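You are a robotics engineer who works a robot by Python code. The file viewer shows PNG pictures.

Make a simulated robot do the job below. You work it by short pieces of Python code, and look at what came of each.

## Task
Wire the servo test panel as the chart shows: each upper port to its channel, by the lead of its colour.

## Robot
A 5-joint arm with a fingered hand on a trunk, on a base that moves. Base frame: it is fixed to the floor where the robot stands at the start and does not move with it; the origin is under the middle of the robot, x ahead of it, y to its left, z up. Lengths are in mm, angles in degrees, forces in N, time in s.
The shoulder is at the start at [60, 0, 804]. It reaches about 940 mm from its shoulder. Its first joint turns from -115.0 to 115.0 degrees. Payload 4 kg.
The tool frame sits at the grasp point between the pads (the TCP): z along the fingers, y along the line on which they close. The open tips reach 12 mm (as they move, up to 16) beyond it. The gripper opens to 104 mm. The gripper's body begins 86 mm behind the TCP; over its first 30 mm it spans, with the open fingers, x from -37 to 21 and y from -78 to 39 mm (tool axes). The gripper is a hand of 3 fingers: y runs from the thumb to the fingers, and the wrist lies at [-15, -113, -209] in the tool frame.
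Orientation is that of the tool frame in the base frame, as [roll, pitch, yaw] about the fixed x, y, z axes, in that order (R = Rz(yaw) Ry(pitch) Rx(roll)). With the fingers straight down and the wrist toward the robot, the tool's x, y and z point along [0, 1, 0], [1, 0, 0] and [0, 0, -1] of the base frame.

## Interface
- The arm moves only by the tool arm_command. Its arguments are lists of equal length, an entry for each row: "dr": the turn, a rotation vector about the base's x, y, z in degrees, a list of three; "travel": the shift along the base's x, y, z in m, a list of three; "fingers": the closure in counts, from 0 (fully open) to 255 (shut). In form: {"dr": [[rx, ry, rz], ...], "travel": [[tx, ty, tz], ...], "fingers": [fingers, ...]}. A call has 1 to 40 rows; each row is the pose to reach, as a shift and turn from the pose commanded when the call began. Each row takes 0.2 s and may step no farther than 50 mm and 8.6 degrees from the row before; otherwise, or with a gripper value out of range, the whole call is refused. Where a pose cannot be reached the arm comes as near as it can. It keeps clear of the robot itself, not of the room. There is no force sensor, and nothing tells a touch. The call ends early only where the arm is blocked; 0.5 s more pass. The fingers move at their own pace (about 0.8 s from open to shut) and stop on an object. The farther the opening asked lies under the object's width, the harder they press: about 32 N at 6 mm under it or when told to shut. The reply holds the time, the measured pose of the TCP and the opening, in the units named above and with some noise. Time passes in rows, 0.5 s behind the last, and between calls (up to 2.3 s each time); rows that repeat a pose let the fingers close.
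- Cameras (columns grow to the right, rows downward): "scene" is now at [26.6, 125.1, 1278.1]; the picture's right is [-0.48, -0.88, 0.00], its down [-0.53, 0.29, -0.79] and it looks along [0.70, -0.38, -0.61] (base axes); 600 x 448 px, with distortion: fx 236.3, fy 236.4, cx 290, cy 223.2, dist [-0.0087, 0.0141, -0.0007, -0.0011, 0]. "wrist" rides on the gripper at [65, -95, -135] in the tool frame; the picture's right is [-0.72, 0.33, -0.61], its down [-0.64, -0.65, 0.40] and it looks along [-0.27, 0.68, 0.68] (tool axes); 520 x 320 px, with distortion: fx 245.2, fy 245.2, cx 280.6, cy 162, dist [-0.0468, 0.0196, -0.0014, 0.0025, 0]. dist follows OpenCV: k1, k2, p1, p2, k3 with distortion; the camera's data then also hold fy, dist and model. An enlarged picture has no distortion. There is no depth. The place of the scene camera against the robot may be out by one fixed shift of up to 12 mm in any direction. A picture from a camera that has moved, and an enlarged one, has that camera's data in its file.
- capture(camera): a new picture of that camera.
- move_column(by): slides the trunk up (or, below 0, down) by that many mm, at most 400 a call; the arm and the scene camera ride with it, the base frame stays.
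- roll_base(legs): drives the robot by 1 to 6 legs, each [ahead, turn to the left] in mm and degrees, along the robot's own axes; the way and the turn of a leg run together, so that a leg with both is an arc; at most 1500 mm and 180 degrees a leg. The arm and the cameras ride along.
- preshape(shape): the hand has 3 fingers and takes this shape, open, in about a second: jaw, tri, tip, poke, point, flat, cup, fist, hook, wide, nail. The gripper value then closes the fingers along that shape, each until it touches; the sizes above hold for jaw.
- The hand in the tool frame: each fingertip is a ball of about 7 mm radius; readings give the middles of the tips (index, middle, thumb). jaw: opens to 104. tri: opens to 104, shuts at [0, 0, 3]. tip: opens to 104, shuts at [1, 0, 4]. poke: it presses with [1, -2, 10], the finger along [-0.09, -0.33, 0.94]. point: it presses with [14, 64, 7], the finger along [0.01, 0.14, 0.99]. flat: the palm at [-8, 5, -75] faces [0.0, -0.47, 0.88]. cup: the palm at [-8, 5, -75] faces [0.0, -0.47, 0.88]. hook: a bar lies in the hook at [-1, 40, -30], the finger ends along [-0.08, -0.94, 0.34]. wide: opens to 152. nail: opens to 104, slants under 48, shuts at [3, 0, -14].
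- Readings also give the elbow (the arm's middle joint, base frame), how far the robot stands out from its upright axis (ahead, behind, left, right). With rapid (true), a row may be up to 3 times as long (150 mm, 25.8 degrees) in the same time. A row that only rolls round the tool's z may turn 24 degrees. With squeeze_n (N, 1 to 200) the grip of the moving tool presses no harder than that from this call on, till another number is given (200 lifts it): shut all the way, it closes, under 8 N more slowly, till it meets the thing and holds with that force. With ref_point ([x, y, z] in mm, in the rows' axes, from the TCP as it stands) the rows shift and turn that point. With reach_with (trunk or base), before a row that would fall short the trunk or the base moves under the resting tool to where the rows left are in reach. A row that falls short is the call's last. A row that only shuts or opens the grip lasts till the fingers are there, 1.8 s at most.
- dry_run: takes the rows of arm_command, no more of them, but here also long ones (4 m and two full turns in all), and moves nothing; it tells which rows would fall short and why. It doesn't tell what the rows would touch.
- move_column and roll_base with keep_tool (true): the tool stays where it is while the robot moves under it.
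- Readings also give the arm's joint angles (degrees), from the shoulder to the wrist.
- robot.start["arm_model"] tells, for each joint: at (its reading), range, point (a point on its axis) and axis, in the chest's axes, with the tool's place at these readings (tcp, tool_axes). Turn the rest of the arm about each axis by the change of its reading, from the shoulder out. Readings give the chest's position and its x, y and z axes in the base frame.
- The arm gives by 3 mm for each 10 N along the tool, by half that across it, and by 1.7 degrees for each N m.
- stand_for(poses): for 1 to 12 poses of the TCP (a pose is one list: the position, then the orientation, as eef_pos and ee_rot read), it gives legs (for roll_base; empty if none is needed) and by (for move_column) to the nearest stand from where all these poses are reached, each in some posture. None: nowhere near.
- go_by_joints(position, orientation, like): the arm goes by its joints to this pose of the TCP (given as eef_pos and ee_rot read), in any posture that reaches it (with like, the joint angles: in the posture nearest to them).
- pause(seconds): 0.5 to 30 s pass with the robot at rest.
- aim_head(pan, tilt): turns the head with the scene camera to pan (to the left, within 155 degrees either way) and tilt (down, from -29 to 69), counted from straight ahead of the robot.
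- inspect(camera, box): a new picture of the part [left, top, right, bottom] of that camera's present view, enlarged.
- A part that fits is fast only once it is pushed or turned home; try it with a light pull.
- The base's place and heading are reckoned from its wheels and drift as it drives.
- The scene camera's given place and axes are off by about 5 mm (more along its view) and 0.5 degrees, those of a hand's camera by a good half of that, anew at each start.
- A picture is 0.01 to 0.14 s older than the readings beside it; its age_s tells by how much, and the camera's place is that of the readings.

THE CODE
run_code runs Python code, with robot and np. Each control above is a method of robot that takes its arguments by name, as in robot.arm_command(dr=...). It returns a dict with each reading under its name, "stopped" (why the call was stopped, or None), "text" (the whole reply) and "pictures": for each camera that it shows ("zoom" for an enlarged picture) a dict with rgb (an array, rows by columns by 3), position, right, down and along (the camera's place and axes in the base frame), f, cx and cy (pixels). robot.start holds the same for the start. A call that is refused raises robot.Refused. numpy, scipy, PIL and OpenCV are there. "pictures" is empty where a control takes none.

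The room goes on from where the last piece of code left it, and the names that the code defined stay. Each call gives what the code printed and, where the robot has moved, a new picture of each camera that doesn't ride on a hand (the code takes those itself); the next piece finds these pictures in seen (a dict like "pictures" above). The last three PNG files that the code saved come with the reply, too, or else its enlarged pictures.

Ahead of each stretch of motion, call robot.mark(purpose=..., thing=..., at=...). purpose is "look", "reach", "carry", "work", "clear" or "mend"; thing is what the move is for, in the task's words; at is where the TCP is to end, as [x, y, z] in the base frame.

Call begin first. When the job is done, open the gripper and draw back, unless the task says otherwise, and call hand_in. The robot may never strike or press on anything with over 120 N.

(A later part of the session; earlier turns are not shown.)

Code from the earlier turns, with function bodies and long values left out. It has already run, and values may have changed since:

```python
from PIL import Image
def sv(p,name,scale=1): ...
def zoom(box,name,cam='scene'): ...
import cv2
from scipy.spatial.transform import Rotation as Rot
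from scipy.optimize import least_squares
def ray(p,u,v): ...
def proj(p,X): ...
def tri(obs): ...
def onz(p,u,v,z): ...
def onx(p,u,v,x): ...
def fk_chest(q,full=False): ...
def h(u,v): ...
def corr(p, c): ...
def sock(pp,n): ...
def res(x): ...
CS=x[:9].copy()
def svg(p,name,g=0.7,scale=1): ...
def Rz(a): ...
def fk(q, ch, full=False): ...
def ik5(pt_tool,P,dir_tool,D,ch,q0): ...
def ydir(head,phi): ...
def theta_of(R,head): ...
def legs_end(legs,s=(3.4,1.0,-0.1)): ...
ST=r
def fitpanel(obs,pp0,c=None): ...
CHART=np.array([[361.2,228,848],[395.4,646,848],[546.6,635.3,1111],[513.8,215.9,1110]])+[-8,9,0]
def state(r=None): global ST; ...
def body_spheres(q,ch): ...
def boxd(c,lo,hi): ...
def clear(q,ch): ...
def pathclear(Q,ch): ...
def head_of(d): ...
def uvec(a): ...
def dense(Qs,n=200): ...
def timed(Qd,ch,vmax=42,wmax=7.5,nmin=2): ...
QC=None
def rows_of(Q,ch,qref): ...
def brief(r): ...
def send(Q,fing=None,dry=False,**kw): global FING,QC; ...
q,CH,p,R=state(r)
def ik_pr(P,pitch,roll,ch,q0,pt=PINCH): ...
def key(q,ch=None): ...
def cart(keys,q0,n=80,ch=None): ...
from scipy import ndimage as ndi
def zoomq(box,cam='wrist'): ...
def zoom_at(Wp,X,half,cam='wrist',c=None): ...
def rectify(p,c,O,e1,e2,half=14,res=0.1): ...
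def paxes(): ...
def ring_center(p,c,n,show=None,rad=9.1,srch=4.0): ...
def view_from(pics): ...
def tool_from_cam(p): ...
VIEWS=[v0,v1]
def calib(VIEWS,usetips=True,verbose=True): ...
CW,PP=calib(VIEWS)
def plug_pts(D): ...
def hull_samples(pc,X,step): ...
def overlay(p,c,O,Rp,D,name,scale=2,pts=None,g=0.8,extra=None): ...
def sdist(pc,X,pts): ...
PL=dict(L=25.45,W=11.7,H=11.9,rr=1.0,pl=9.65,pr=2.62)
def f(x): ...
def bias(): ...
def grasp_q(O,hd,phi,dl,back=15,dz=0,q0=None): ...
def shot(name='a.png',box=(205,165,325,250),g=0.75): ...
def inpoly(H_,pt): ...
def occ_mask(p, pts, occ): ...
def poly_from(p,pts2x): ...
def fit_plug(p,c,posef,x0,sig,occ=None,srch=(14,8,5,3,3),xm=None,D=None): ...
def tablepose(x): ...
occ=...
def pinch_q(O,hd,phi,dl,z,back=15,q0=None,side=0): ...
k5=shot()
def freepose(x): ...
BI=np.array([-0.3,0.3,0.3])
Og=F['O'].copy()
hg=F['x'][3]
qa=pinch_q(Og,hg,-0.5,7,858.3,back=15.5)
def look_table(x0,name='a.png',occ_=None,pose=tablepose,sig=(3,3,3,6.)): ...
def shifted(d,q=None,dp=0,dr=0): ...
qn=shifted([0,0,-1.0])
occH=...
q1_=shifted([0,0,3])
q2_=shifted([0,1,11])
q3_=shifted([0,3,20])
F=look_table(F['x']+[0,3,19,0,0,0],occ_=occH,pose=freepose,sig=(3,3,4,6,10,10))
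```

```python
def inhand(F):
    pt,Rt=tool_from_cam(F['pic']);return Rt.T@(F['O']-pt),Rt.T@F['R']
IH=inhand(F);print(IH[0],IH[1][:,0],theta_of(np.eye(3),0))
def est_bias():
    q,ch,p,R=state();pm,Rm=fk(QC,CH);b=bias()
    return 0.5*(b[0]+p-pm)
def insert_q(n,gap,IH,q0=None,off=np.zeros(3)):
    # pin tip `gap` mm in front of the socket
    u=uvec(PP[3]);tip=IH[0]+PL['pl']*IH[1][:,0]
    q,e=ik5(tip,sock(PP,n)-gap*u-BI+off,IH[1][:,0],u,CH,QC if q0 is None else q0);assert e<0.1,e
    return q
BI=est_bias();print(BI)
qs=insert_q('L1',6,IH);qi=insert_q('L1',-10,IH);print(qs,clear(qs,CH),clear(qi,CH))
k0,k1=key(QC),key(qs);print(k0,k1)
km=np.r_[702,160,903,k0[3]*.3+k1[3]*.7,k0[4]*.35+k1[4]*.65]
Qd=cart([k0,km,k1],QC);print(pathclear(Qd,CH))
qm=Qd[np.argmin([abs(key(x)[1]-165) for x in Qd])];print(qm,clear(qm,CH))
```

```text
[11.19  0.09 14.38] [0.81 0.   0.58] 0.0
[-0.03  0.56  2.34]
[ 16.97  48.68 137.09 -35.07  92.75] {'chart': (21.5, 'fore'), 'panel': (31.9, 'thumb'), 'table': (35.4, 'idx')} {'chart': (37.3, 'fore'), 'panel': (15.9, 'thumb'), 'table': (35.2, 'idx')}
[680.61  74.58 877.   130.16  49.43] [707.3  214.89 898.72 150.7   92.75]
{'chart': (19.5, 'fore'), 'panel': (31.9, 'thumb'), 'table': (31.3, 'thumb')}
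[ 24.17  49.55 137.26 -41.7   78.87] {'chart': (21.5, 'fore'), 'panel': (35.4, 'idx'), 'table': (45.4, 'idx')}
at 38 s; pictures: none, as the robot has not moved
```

```python
i=int(np.argmin([abs(key(x)[1]-140) for x in Qd]));print(clear(Qd[i],CH))
robot.mark(purpose='carry',thing='green lead, far plug to channel 2',at=fk(qs,CH)[0].round().tolist())
r=send(timed(Qd[:i+1],CH,vmax=25),255)
S=robot.capture(camera='scene')['pictures']['scene']
p_,R_,pts=fk(state()[0],CH,True)
z=zoom_at(S,pts[3]+[30,30,0],110,'scene')
im=cv2.resize((255*(z['rgb']/255.)**0.7).astype(np.uint8),None,fx=2,fy=2,interpolation=cv2.INTER_CUBIC);pc=corr(z,CS)
for n,c_,r_ in body_spheres(state()[0],CH):
    if n in('fore','wrist','cam'):
        uv=proj(pc,c_)[0]*2;d_=np.linalg.norm(c_-pc['position']);cv2.circle(im,tuple(uv.astype(int)),int(2*r_*z['f']/((c_-pc['position'])@pc['along'])),(255,0,0),1)
for c_ in CHART: cv2.drawMarker(im,tuple((proj(pc,c_)[0]*2).astype(int)),(255,0,255))
Image.fromarray(im).save('s.png')
W=robot.capture(camera='wrist')['pictures']['wrist'];svg(W,'w.png',0.8,2)
```

```text
{'chart': (25.8, 'fore'), 'panel': (38.6, 'idx'), 'table': (47.6, 'idx')}
t 39.2 stopped None pos [696.0, 137.7, 905.7] rot [-157.4, -35.9, -2.9] open 11.7 tips [[1.2, 11.7, 3.1], [-7.9, -1.7, -57.9], [-0.5, -10.8, 1.6]] q [ 27.8  50.8 137.  -46.2  71. ] chest [240.4, 292.5, 1261.0]
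   off target [-0.21 -0.25  1.94] [-0.08  0.12  0.14]
    ["joints allow a turn about the tool's z of: [0.0, 0.0]"]
at 39 s; pictures: scene, s.png, w.png
```

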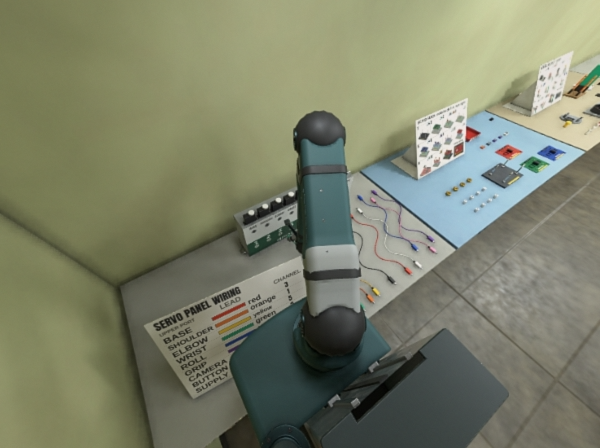

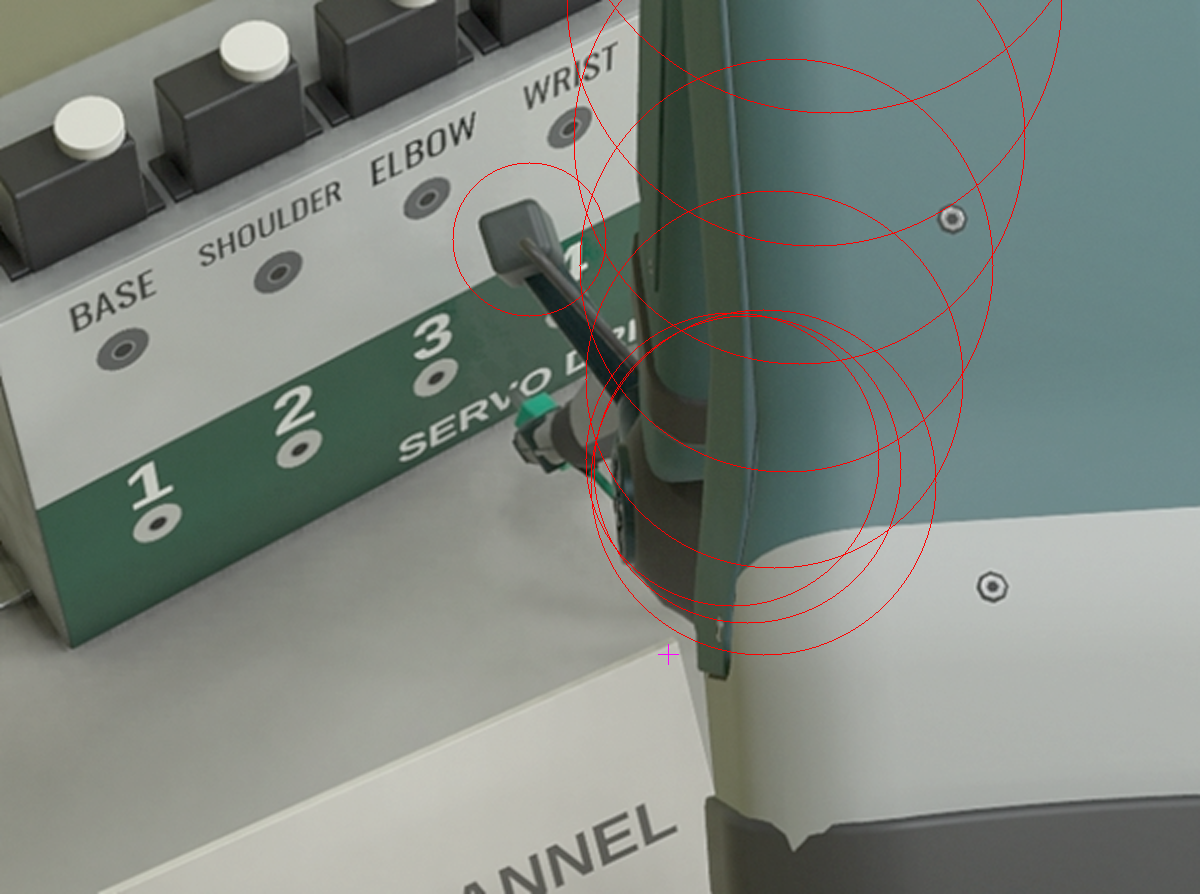

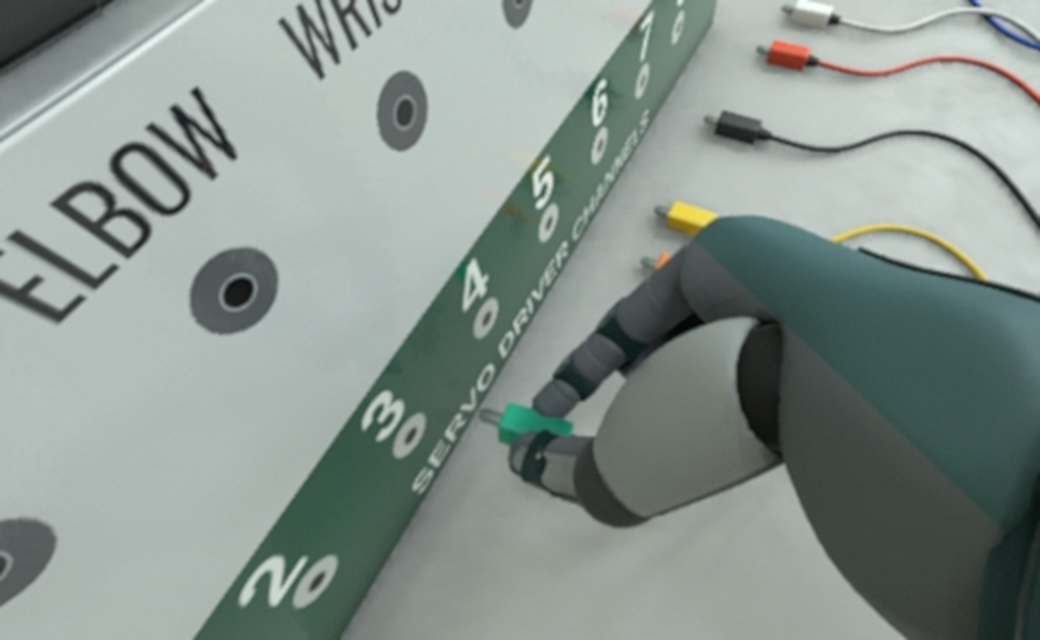

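```python
FILLED=set()
def panel_view(Wp=None,nmax=8):
    Wp=Wp or robot.capture(camera='wrist')['pictures']['wrist'];pc=corr(Wp,CW);c=[]
    for n in [a_+str(i) for a_ in 'UL' for i in range(9)]:
        if n in FILLED: continue
        X=sock(PP,n);d=X-pc['position']
        if d@pc['along']<40: continue
        xy=np.array([d@pc['right'],d@pc['down']])/(d@pc['along'])
        u_,v_=proj(pc,X)[0]
        if np.abs(xy).max()<1.2 and 8<u_<512 and 8<v_<312: c.append((np.linalg.norm(d),n))
    obs=[]
    for d,n in sorted(c)[:nmax]:
        z=zoom_at(Wp,sock(PP,n),16)
        if z is None: continue
        rc=ring_center(z,CW,n,srch=5)
        if rc is not None: obs.append((z,n,*rc[0]))
    return obs
def local_panel(obs):
    # panel pose in this view's frame: shift free, turn held near the known one
    def pose(x): return PP[:3]+x[:3],Rot.from_rotvec(np.radians(x[3:])).as_matrix()
    def f(x):
        O,Rr=pose(x);out=[]
        for p,n,u_,v_ in obs: out+=list((proj(corr(p,CW),O+Rr@(sock(PP,n)-PP[:3]))[0]-(u_,v_))/(0.25+p['f']*0.0003))
        return np.r_[out,x[:3]/10,x[3:]/0.15]
    s=least_squares(f,np.zeros(6),loss='soft_l1');O,Rr=pose(s.x)
    return (lambda n:O+Rr@(sock(PP,n)-PP[:3])),s
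occP=[poly_from(k5,[(432,560),(430,470),(445,425),(490,378),(560,365),(640,385),(760,390),(900,390),(900,640),(432,640)]),poly_from(k5,[(522,240),(600,150),(800,150),(720,290),(655,335),(560,335),(522,295)])]
def hand_fit(IH,name='a.png',srch=(25,15,10,6,3,3),sig=(3,1.0,3,10,10,3),occ_=None):
    k=zoomq((215,175,305,240));pt,Rt=tool_from_cam(k)
    def pose(x): return pt+Rt@(IH[0]+IH[1]@(x[:3]+(np.eye(3)-Rot.from_rotvec(np.radians(x[3:])).as_matrix())@[-15,0,0]*1)),Rt@IH[1]@Rot.from_rotvec(np.radians(x[3:])).as_matrix()
    F=fit_plug(k,CW,pose,np.zeros(6),np.array(sig,float),occP if occ_ is None else occ_,srch=tuple(s_*0.75 for s_ in srch));F['pic']=k
    T_=np.array([pt+Rt@np.array(t) for t in ST['fingertips']])[[0,2]]
    I2=inhand(F)
    print(' fit d',F['x'],'sd',F['sd'],F['inl'],'/',F['n'],'| in hand O',I2[0],'axis',I2[1][:,0],'theta %.1f'%np.degrees(np.arctan2(I2[1][2,0],I2[1][0,0])),'tips',np.round((T_-F['O'])@F['R'],1).tolist())
    overlay(k,CW,F['O'],F['R'],PL,name,pts=F['pts'],extra=T_)
    return F
v=panel_view();print([o[1] for o in v]);VIEWS.append(v)
CW,PP=calib(VIEWS)
F=hand_fit(IH);IH=inhand(F)
```

```text
['U2', 'U3', 'L2', 'L1', 'L3', 'L4', 'L5', 'L6']
cw [-0.99 -3.17  0.96 -0.    0.17  0.21] [0.59 0.7  1.8  0.07 0.08 0.12] 
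pp [744.32  52.77 900.14   2.01  54.97  99.97] [0.8  0.84 1.98 0.14 0.07 0.13] rms 0.4082394081311596 
 [[-0.03 -0.04  0.08 -0.02  0.04  0.02]
 [ 0.55  0.05  0.61  0.07  0.01  0.01]
 [-0.46 -0.01 -1.28 -0.05 -0.04 -0.02]]
 fit d [-0.   -0.18 -0.1   1.11 -0.31  0.35] sd [0.1  0.23 0.42 0.89 0.54 0.34] 101 / 102 | in hand O [11.18  0.19 14.38] axis [ 0.82 -0.01  0.58] theta 35.3 tips [[-14.7, -11.6, 2.9], [-16.9, 10.9, 4.2]]
at 39 s; pictures: a.png
```

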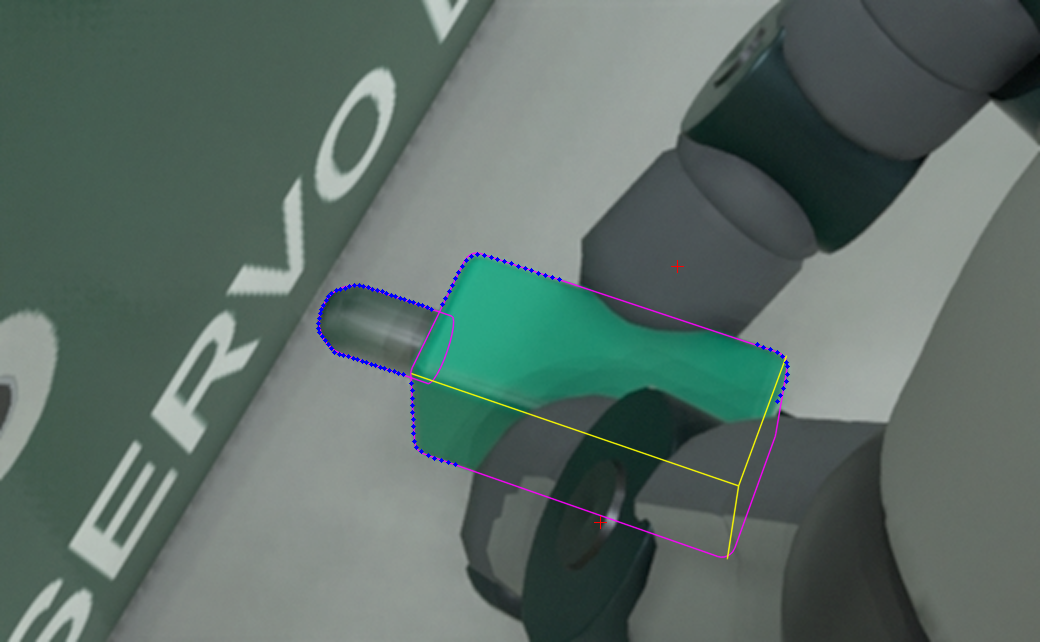

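```python
BI=est_bias();qs=insert_q('L1',6,IH)
Qd=cart([key(QC),key(qs)],QC,30);print(pathclear(Qd,CH))
r=send(timed(Qd,CH,vmax=25),255)
def measure(n,IH,name='a.png',**kw):
    obs=panel_view();sk,s=local_panel(obs)
    F=hand_fit(IH,None,**kw);u,e1,e2=paxes()
    tip=F['O']+PL['pl']*F['R'][:,0];d=tip-sk(n);ax=F['R'][:,0]
    err=np.array([d@u,d@e1,-d@e2]);ang=np.degrees([ax@e1,-ax@e2])
    print(' rings',[o[1] for o in obs],'shift',s.x,'\n TIP along %.2f right %.2f up %.2f | axis right %.1f up %.1f'%(*err,*ang))
    ex=np.array([sk(n)+k*u for k in (0,)])
    overlay(F['pic'],CW,F['O'],F['R'],PL,name,pts=F['pts'],extra=ex)
    return F,err,ang
F,err,ang=measure('L1',IH);IH=inhand(F)
S=robot.capture(camera='scene')['pictures']['scene']
z=zoom_at(S,sock(PP,'L1'),40,'scene');svg(z,'s.png',0.75,2)
```

```text
{'chart': (18.9, 'fore'), 'panel': (31.2, 'thumb'), 'table': (36.8, 'idx')}
t 40.9 stopped None pos [704.6, 214.7, 904.4] rot [-141.3, -28.8, -19.5] open 10.9 tips [[0.9, 9.4, 3.0], [-7.9, -1.7, -57.9], [-0.5, -10.8, 1.6]] q [ 16.9  48.  137.2 -33.9  93.2] chest [240.4, 292.5, 1261.0]
   off target [-1.33  0.29  1.97] [-0.13 -0.06 -0.06]
    ["joints allow a turn about the tool's z of: [10.0, -10.0]"]
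 fit d [ 0.39  0.19 -0.11  0.49 -0.54 -0.79] sd [0.11 0.25 0.44 0.93 0.61 0.39] 98 / 100 | in hand O [11.52  0.21 14.58] axis [0.82 0.01 0.57] theta 34.7 tips [[-15.2, -9.5, 3.1], [-17.4, 10.7, 4.3]]
 rings ['U1', 'U2', 'L1', 'L2', 'L0', 'L3', 'L4'] shift [ 0.05 -0.06 -1.71  0.02 -0.03  0.03] 
 TIP along -6.35 right -0.33 up -0.62 | axis right 1.0 up 0.2
at 41 s; pictures: scene, a.png, s.png
```

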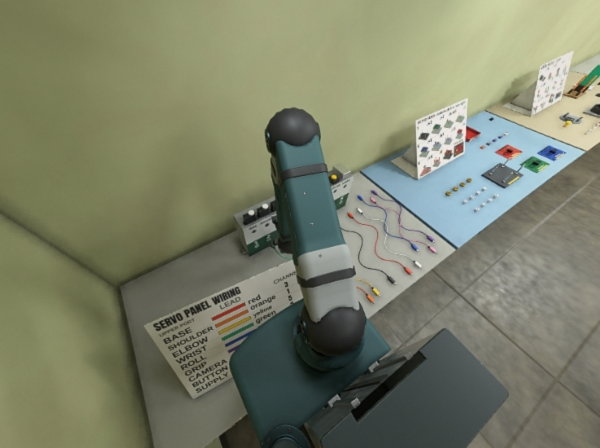

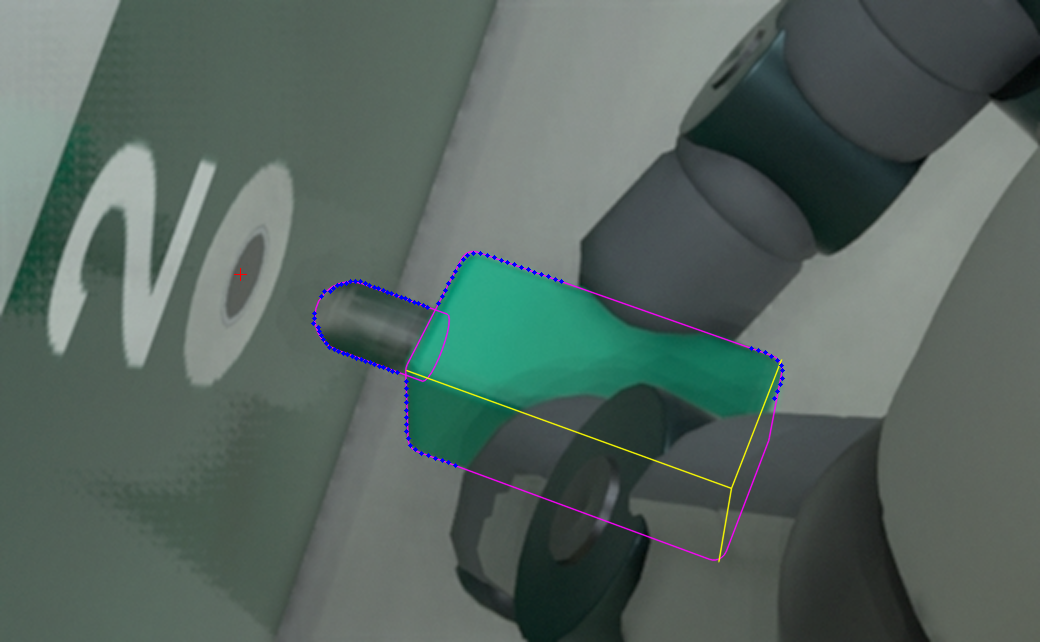

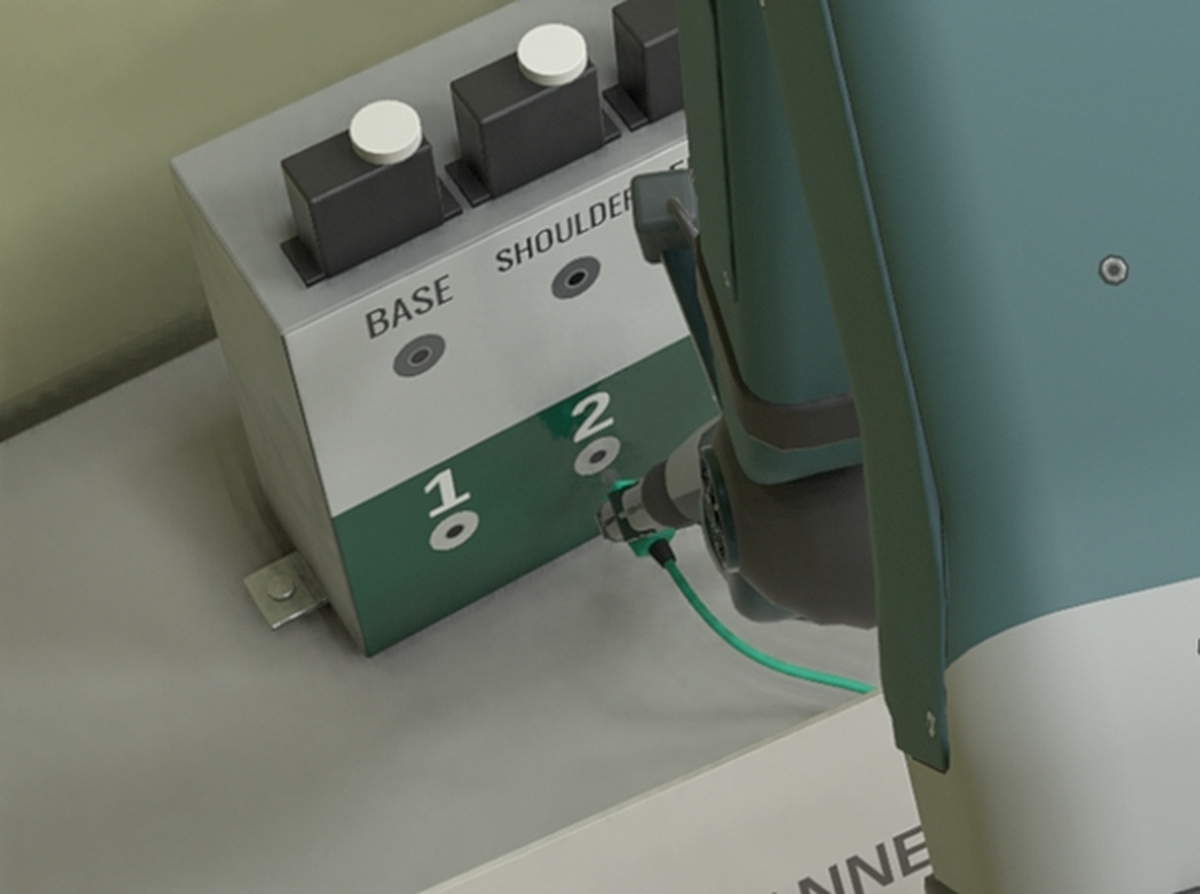

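```python
def plug_move(steps,IH,dang=(0,0),q=None):
    # steps: list of (along,right,up) from the commanded pose; dang: turn the axis right/up (deg)
    q=QC if q is None else q
    u,e1,e2=paxes();tip=IH[0]+PL['pl']*IH[1][:,0];p,R=fk(q,CH);T=p+R@tip
    ax=R@IH[1][:,0]+np.radians(dang[0])*e1-np.radians(dang[1])*e2;Q=[]
    for a_,b_,c_ in steps:
        q,e=ik5(tip,T+a_*u+b_*e1-c_*e2,IH[1][:,0],ax,CH,q);assert e<.1;Q.append(q)
    return Q
robot.mark(purpose='work',thing='green plug into channel 2',at=(fk(QC,CH)[0]+[16,0,0]).round().tolist())
r=send(plug_move([(a_,-err[1],-err[2]) for a_ in (2.5,5,8,11)],IH,dang=-ang*0.7),255)
F,err,ang=measure('L1',IH)
```

```text
t 42.2 stopped None pos [713.8, 214.7, 905.5] rot [-141.2, -28.6, -18.9] open 11.0 tips [[0.9, 9.4, 3.0], [-7.9, -1.7, -57.9], [-0.5, -10.8, 1.6]] q [ 16.5  47.8 135.5 -32.   93.1] chest [239.9, 292.3, 1261.0]
   off target [-3.18  0.54  2.38] [ 0.16 -0.04 -0.09]
    ["joints allow a turn about the tool's z of: [10.0, -10.0]"]
 fit d [ -0.46   0.18   0.73  -3.17 -11.71   5.45] sd [0.09 0.26 0.45 0.84 1.23 0.69] 85 / 106 | in hand O [12.92 -1.63 11.11] axis [ 0.91 -0.1   0.4 ] theta 23.4 tips [[-15.3, -9.7, 1.8], [-15.1, 10.4, 4.3]]
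 rings ['U1', 'U2', 'L1', 'L2', 'L0', 'L3', 'L4'] shift [-1.13 -0.31  1.23  0.01  0.08 -0.06] 
 TIP along 2.22 right 0.24 up 6.24 | axis right 1.5 up 12.7
at 42 s; pictures: scene, a.png
```

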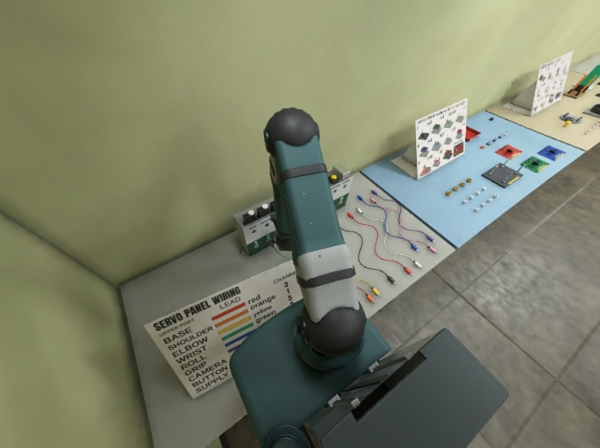

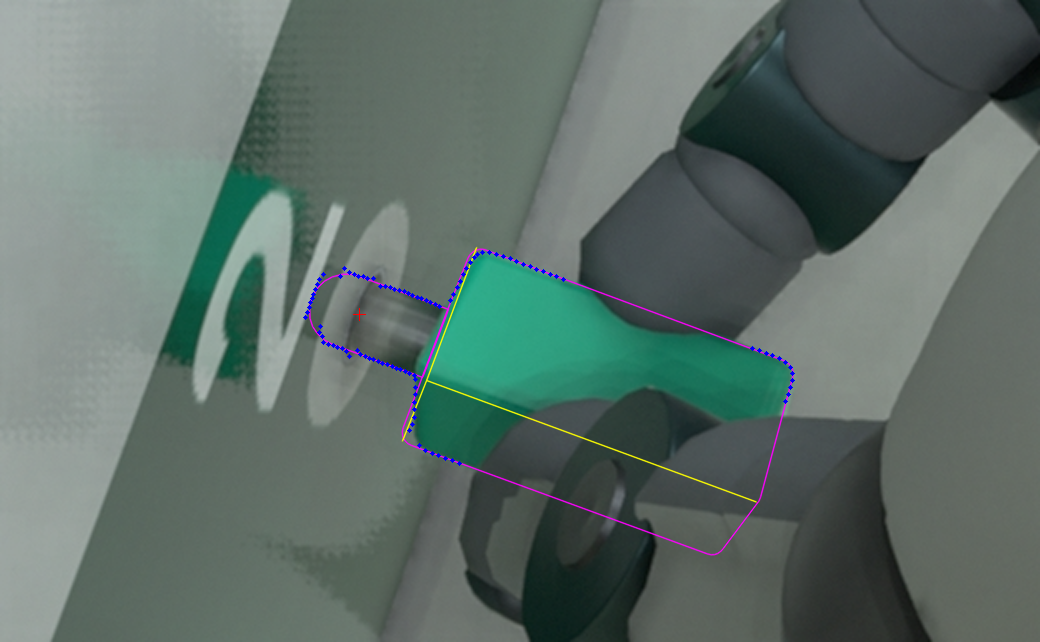

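```python
_fit_src=None
def fit_plug(p,c,posef,x0,sig,occ=None,srch=(14,8,5,3,3),xm=None,D=None,pinmax=99):
    D=D or PL;pc=corr(p,c);B_,P_=plug_pts(D)
    lab=cv2.cvtColor(p['rgb'],cv2.COLOR_RGB2LAB).astype(float)
    lab=np.stack([ndi.gaussian_filter(lab[...,i],0.8) for i in range(3)],-1)*[0.7,1.3,1.3]
    x=np.array(x0,float);xm=np.array(x0 if xm is None else xm,float);sc=p['f']/1000.
    H_,W_=p['rgb'].shape[:2]
    for sr in srch:
        O,Rp=posef(x);sb,Hb=hull_samples(pc,O+B_@Rp.T,3.0*sc);sp,Hp=hull_samples(pc,O+P_@Rp.T,2.0*sc)
        boot=O+np.array([[-D['L']-a_,3.8*np.cos(b_),3.8*np.sin(b_)] for a_ in (0,8) for b_ in np.linspace(0,6.28,12)])@Rp.T
        Hbo=cv2.convexHull(proj(pc,boot).astype(np.float32))[:,0]
        M=[]
        for S_,X_,isb in ((sb,B_,1),(sp,P_,0)):
            oc=occ_mask(p,[s_[3] for s_ in S_],occ)
            for (i,j,w,pt,n),o_ in zip(S_,oc):
                if o_ or not(4<pt[0]<W_-5 and 4<pt[1]<H_-5): continue
                if isb and ((pinmax>0.5 and inpoly(Hp,pt)>-2) or inpoly(Hbo,pt)>-2): continue
                Xm=X_[i]*(1-w)+X_[j]*w
                if not isb and (inpoly(Hb,pt)>-3 or Xm[0]>pinmax): continue
                t=np.arange(-sr*sc-1,sr*sc+1.01,0.25);xy=pt+t[:,None]*n
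                pr=np.stack([ndi.map_coordinates(lab[...,k],[xy[:,1],xy[:,0]],order=1,mode='nearest') for k in range(3)],1)
                g=np.linalg.norm(np.gradient(pr,axis=0),axis=1)*4
                gw=g*np.exp(-0.5*(t/(sr*sc*0.9+1))**2);k=gw.argmax()
                if g[k]<1.8 or k in(0,len(t)-1): continue
                lo,hi=max(0,k-5),min(len(t),k+6);ww=np.clip(g[lo:hi]-0.7*g[k],0,None)
                M.append((Xm,pt+n*(ww*t[lo:hi]).sum()/ww.sum(),n))
        X_=np.array([m[0] for m in M]);T_=np.array([m[1] for m in M]);N_=np.array([m[2] for m in M])
        def f(x):
            O,Rp=posef(x);e=((proj(pc,O+X_@Rp.T)-T_)*N_).sum(1);s_=max(0.6,sr*0.25)*sc
            return np.r_[np.sign(e)*np.sqrt(np.log1p((e/s_)**2))*0.8,(x-xm)/sig]
        s=least_squares(f,x,x_scale=sig);x=s.x
    O,Rp=posef(x);e=((proj(pc,O+X_@Rp.T)-T_)*N_).sum(1)
    cov=np.linalg.inv(s.jac.T@s.jac)
    return dict(x=x,O=O,R=Rp,pts=T_,n=len(e),inl=int((np.abs(e)<sc).sum()),sd=np.sqrt(np.diag(cov)),cov=cov)
def hand_fit(IH,name='a.png',srch=(25,15,10,6,3,3),sig=(3,1.0,3,10,10,3),occ_=None,pinmax=99):
    k=zoomq((215,175,305,240));pt,Rt=tool_from_cam(k)
    def pose(x):
        Rr=Rot.from_rotvec(np.radians(x[3:])).as_matrix()
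        return pt+Rt@(IH[0]+IH[1]@(x[:3]+(np.eye(3)-Rr)@[-15,0,0])),Rt@IH[1]@Rr
    F=fit_plug(k,CW,pose,np.zeros(6),np.array(sig,float),occP if occ_ is None else occ_,srch=tuple(s_*0.75 for s_ in srch),pinmax=pinmax);F['pic']=k
    T_=np.array([pt+Rt@np.array(t) for t in ST['fingertips']])[[0,2]]
    I2=inhand(F)
    print(' fit d',F['x'],'sd',F['sd'],F['inl'],'/',F['n'],'| in hand O',I2[0],'axis',I2[1][:,0],'theta %.1f'%np.degrees(np.arctan2(I2[1][2,0],I2[1][0,0])),'tips',np.round((T_-F['O'])@F['R'],1).tolist())
    if name: overlay(k,CW,F['O'],F['R'],PL,name,pts=F['pts'],extra=T_)
    return F
F,err,ang=measure('L1',IH,pinmax=4.5,srch=(10,6,3,3),sig=(2,.7,1,3,4,2))
svg(F['pic'],'b.png',0.8,2)
z=zoom_at(S,sock(PP,'L1'),40,'scene');svg(z,'s.png',0.75,1.5)
```

```text
fit d [-0.71  0.    0.22  0.17 -1.26 -0.26] sd [0.09 0.22 0.39 1.02 0.98 0.61] 64 / 64 | in hand O [11.24  0.25 13.72] axis [0.83 0.01 0.55] theta 33.5 tips [[-14.4, -9.4, 2.9], [-16.6, 10.7, 4.1]]
 rings ['U1', 'U2', 'L1', 'L2', 'L0', 'L3', 'L4'] shift [-1.12 -0.31  1.23  0.01  0.08 -0.06] 
 TIP along 2.58 right 0.09 up 0.62 | axis right 1.4 up 0.9
at 42 s; pictures: a.png, b.png, s.png
```

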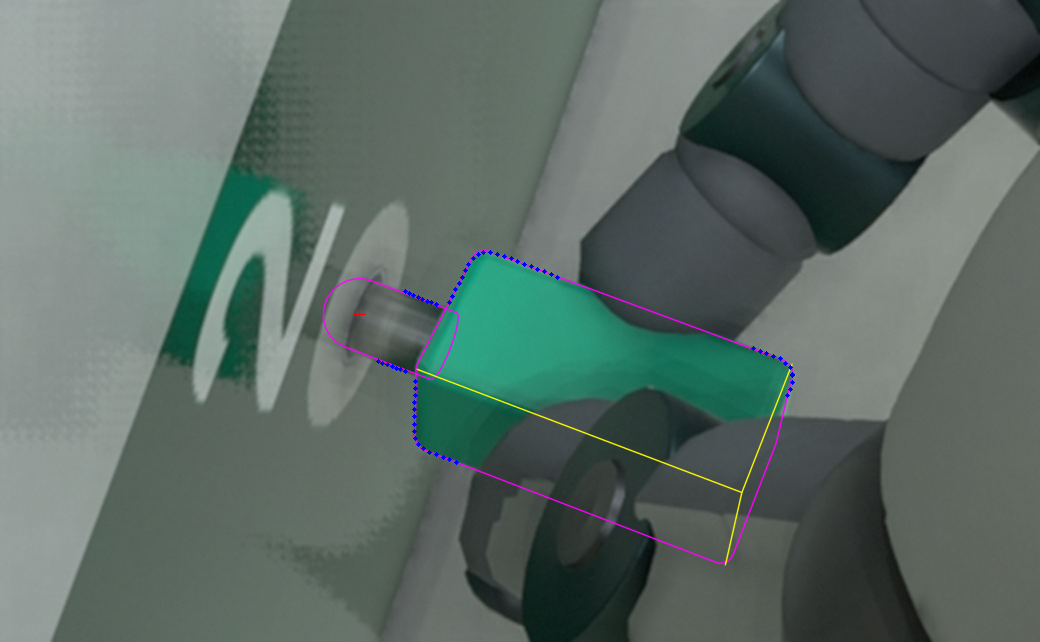

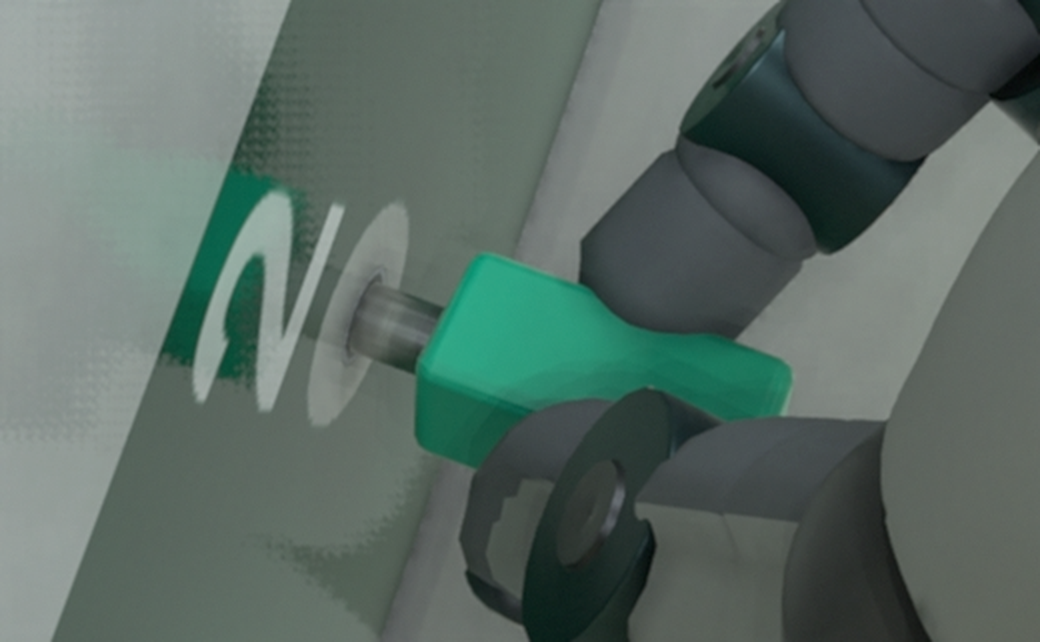

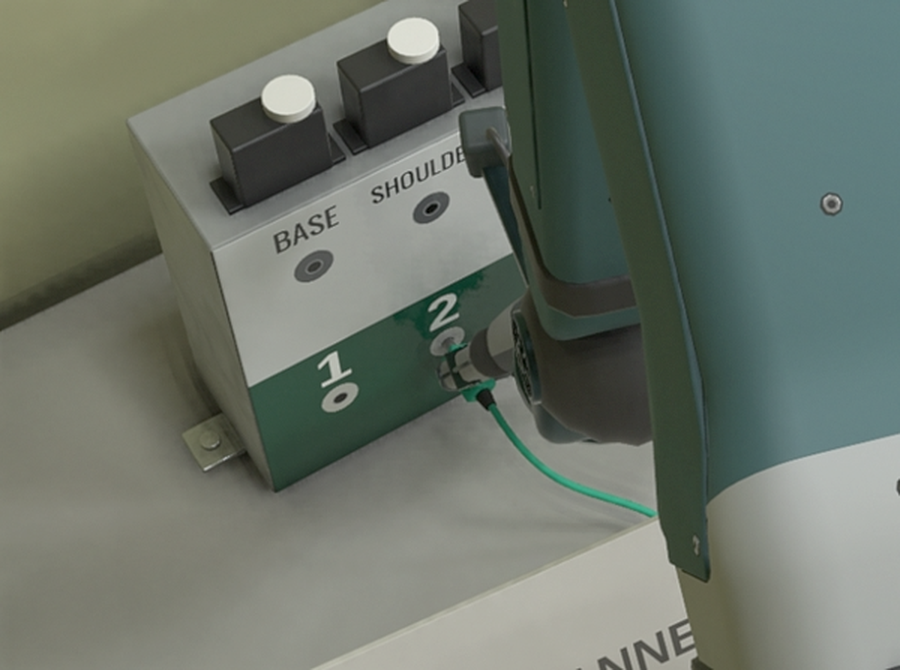

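```python
r=send(plug_move([(a_,0,0) for a_ in (2.5,5,7,8.5)],IH),255,squeeze_n=20)
F,err,ang=measure('L1',IH,pinmax=0,srch=(14,8,5,3,3),sig=(2,.7,1,3,4,2))
svg(F['pic'],'b.png',0.8,2)
```

```text
t 43.3 stopped None pos [718.5, 214.3, 905.2] rot [-141.2, -28.3, -19.1] open 10.2 tips [[3.5, 10.7, 3.9], [-7.9, -1.7, -57.9], [-0.4, -9.6, 1.9]] q [ 16.4  47.9 134.6 -30.7  93.3] chest [238.1, 292.7, 1259.8]
   off target [-6.98 -0.15  2.09] [ 0.05  0.24 -0.29]
    ["joints allow a turn about the tool's z of: [10.0, -10.0]"]
 fit d [-1.44 -1.29  0.95 -5.04  1.55  5.86] sd [0.08 0.19 0.33 0.91 0.7  0.41] 55 / 55 | in hand O [10.53 -0.05 13.32] axis [ 0.8  -0.09  0.6 ] theta 36.8 tips [[-12.2, -10.0, 2.0], [-14.7, 10.5, 4.0]]
 rings ['U1', 'U2', 'L1', 'L2', 'L0', 'L3', 'L4'] shift [-0.21  0.2   0.62 -0.12  0.09 -0.05] 
 TIP along 4.98 right -0.01 up 0.32 | axis right -5.2 up 1.1
at 43 s; pictures: scene, a.png, b.png
```

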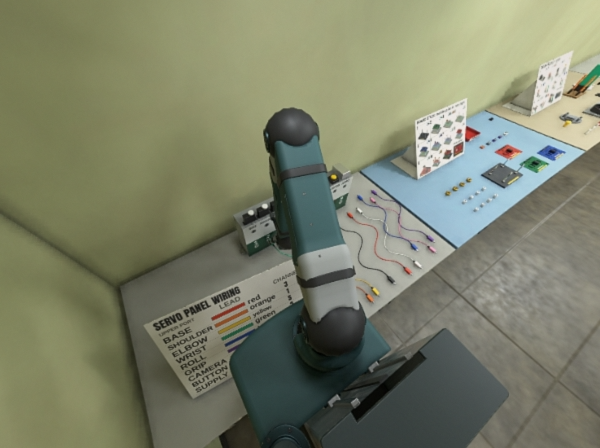

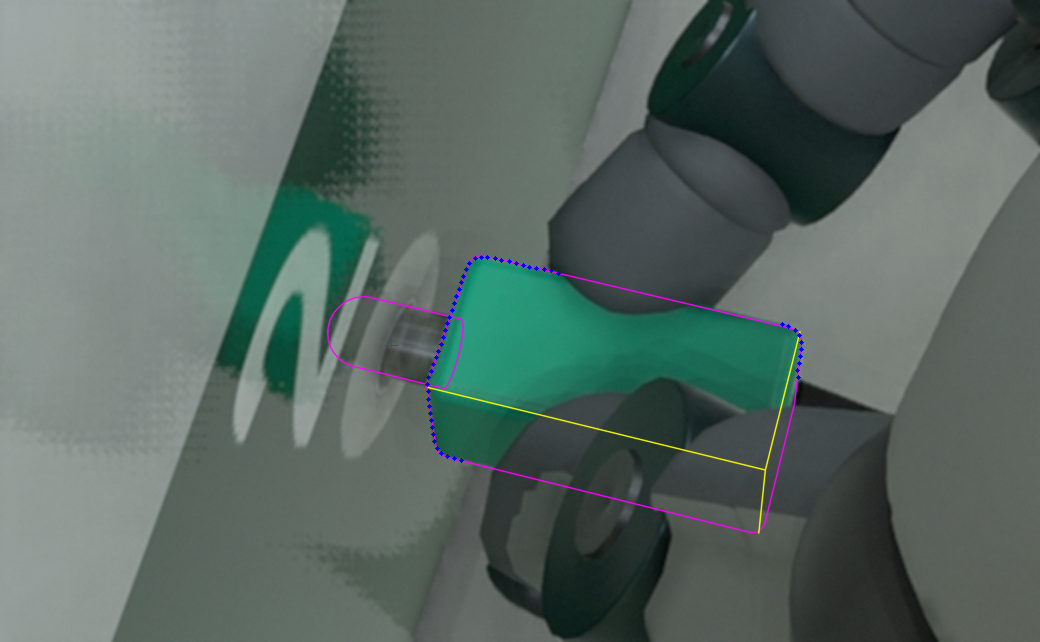

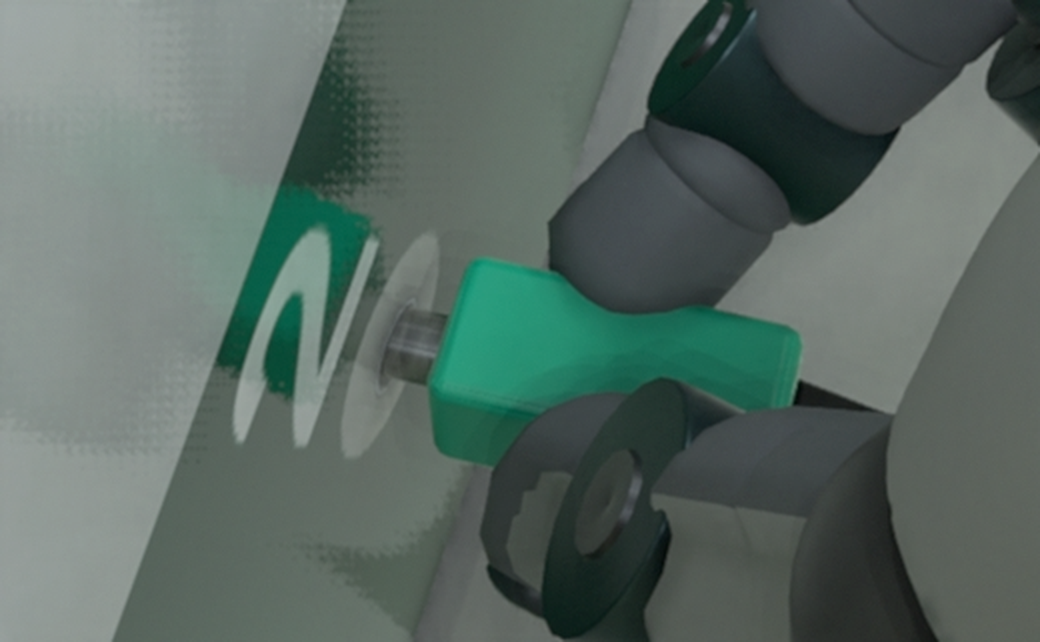

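```python
r=send(plug_move([(0,-1.0,0),(0,-1.9,0)],IH),255)
F,err,ang=measure('L1',inhand(F),pinmax=0,srch=(14,8,5,3,3),sig=(2,.7,1,3,4,3))
print(' cam bias',bias())
```

```text
t 44.1 stopped None pos [719.9, 214.8, 904.4] rot [-141.1, -28.3, -19.1] open 10.9 tips [[3.5, 10.7, 3.9], [-7.9, -1.7, -57.9], [-0.2, -10.0, 1.9]] q [ 16.2  47.9 134.4 -30.7  93.5] chest [238.8, 291.5, 1259.6]
   off target [-5.51 -1.53  1.3 ] [-0.01  0.21 -0.24]
    ["joints allow a turn about the tool's z of: [10.0, -10.0]"]
 fit d [ 1.02 -0.26  0.22  0.61 -0.95 -1.74] sd [0.08 0.18 0.37 0.79 0.66 0.41] 57 / 57 | in hand O [11.72  0.5  13.51] axis [ 0.81 -0.06  0.58] theta 35.6 tips [[-12.9, -9.7, 1.9], [-15.8, 11.2, 3.8]]
 rings ['U1', 'U2', 'L2', 'L0', 'L3', 'L4'] shift [ 0.24  0.2  -0.09 -0.01  0.06 -0.02] 
 TIP along 8.96 right -0.16 up 0.60 | axis right -3.3 up 1.3
 cam bias (array([-4.49, -1.55,  1.28]), array([-0.05,  0.16, -0.26]))
at 44 s; pictures: scene, a.png
```

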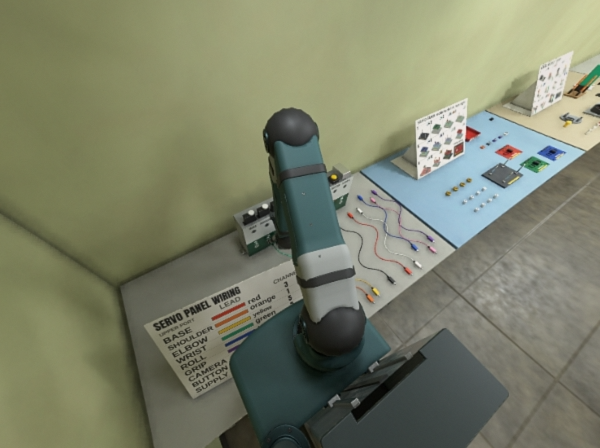

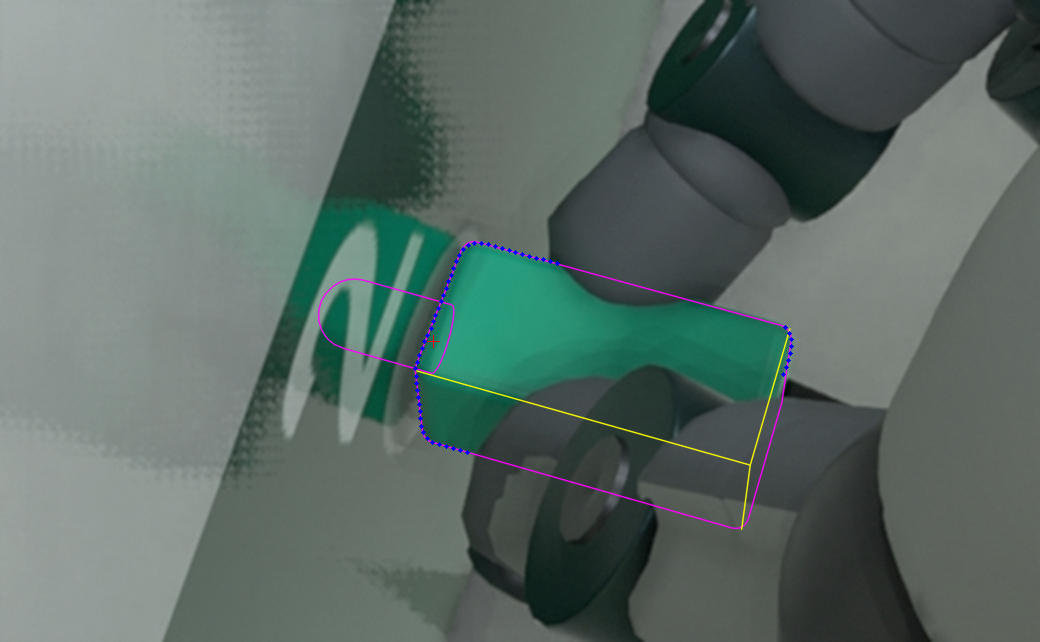

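```python
IH2=inhand(F)
r=send(plug_move([(1,-0.6,0),(2.2,-1.0,0)],IH),255)
F,err,ang=measure('L1',IH2,pinmax=0,srch=(14,8,5,3,3),sig=(2,.7,1,3,4,3))
print(' cam bias',bias());svg(F['pic'],'b.png',0.7,2)
```

```text
t 44.8 stopped None pos [720.6, 215.8, 904.7] rot [-140.8, -27.8, -19.4] open 11.2 tips [[3.5, 10.7, 3.9], [-7.9, -1.7, -57.9], [-0.2, -10.0, 1.9]] q [ 16.   47.8 134.1 -29.8  93.8] chest [238.4, 291.4, 1259.6]
   off target [-6.97 -1.6   1.61] [ 0.28  0.59 -0.4 ]
    ["joints allow a turn about the tool's z of: [10.0, -10.0]"]
 fit d [ 0.2   0.23  0.27  1.69 -2.54 -2.47] sd [0.08 0.18 0.37 0.87 0.77 0.43] 57 / 60 | in hand O [12.43  0.81 12.84] axis [ 0.84 -0.03  0.54] theta 32.8 tips [[-12.6, -9.8, 1.8], [-16.3, 11.0, 3.3]]
 rings ['U1', 'U2', 'L1', 'L2', 'L0', 'L3', 'L4'] shift [ 0.38 -0.46  0.32  0.03  0.02  0.11] 
 TIP along 9.39 right 0.08 up 1.03 | axis right 0.0 up 2.1
 cam bias (array([-6.69, -2.21,  1.56]), array([ 0.15,  0.49, -0.23]))
at 45 s; pictures: scene, a.png, b.png
```

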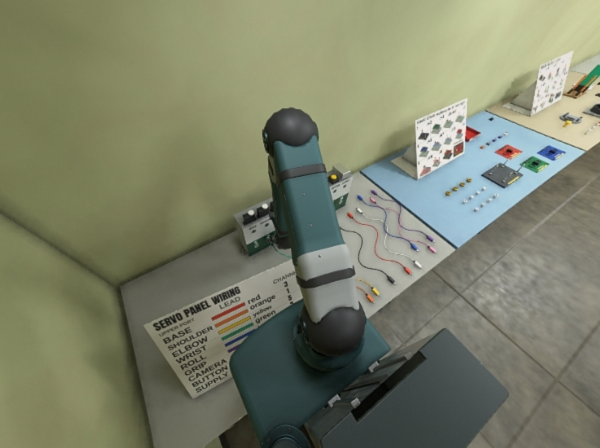

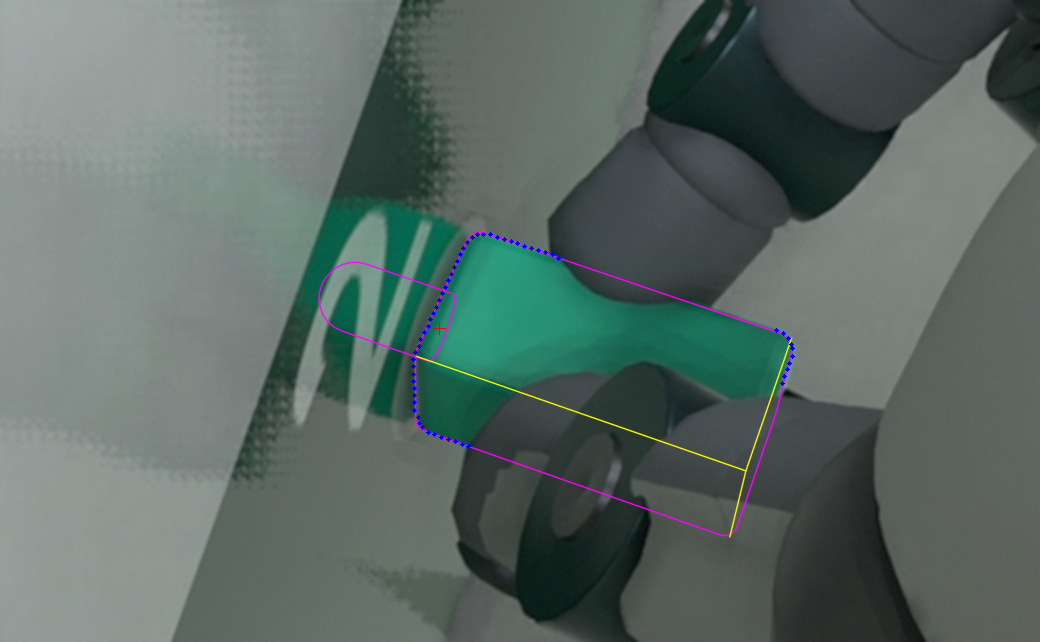

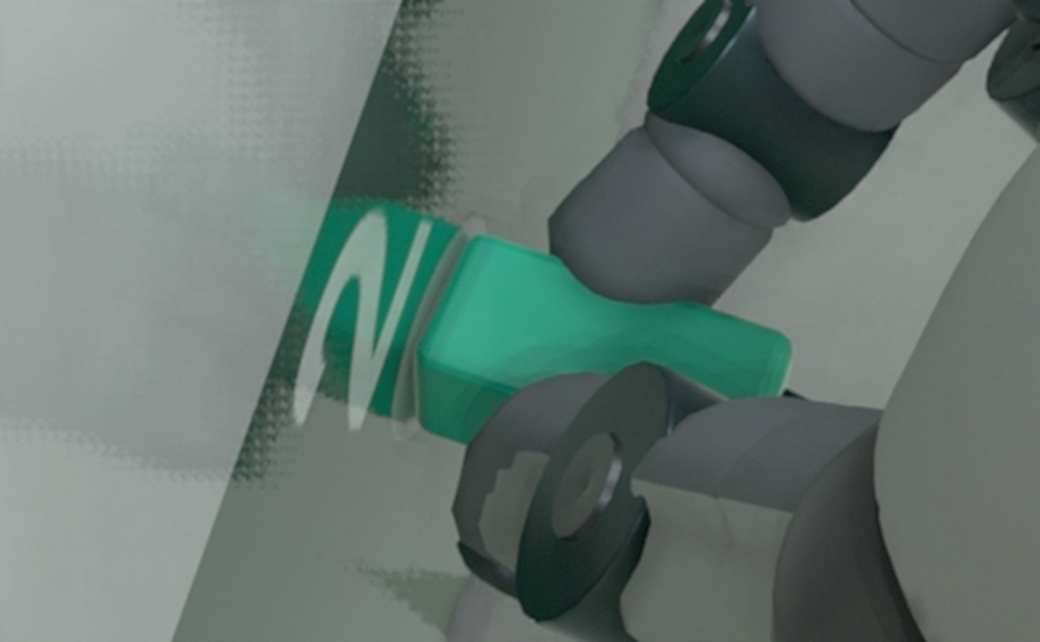

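```python
IH2=inhand(F)
robot.mark(purpose='work',thing='green plug in channel 2 (light pull)',at=(fk(QC,CH)[0]+[-7,0,0]).round().tolist())
r=send(plug_move([(-2.5,0.8,0),(-5,1.6,0)],IH),255)
r=send(plug_move([(-1,0,0),(-2.2,0,0)],IH),255,squeeze_n=4)
F,err,ang=measure('L1',IH2,pinmax=0,srch=(20,12,8,5,3,3),sig=(2,.7,1,3,4,3))
print(' cam bias',bias())
```

```text
t 45.3 stopped None pos [719.6, 216.1, 903.8] rot [-141.0, -28.1, -19.3] open 11.1 tips [[4.1, 11.4, 3.2], [-7.9, -1.7, -57.9], [2.0, -9.4, 2.5]] q [ 16.2  47.9 134.5 -30.5  93.6] chest [239.4, 293.6, 1259.2]
   off target [-3.03  0.46  0.69] [ 0.25  0.37 -0.39]
    ["joints allow a turn about the tool's z of: [10.0, -10.0]"]
t 46.2 stopped None pos [719.9, 214.8, 905.8] rot [-141.0, -28.4, -19.1] open 12.6 tips [[0.8, 10.9, 3.6], [-8.3, -2.3, -58.6], [2.2, -11.3, 1.8]] q [ 16.1  47.9 134.6 -31.   93.6] chest [239.9, 293.3, 1259.2]
   off target [-0.53 -0.77  2.69] [ 0.2   0.09 -0.19]
    ["joints allow a turn about the tool's z of: [10.0, -10.0]"]
 fit d [ 0.08  0.9  -0.38  2.86  1.12 -3.58] sd [0.08 0.2  0.38 0.92 0.77 0.44] 56 / 61 | in hand O [12.1   0.9  13.44] axis [0.83 0.04 0.55] theta 33.7 tips [[-14.5, -10.6, 1.5], [-15.2, 11.5, 4.6]]
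 rings ['U1', 'U2', 'L2', 'L0', 'L3', 'L4'] shift [-0.15 -0.69  1.29 -0.02 -0.04 -0.02] 
 TIP along 9.16 right 0.27 up 0.46 | axis right 2.5 up -0.2
 cam bias (array([-0.03, -0.65,  2.64]), array([ 0.09, -0.03, -0.24]))
at 46 s; pictures: scene, a.png
```

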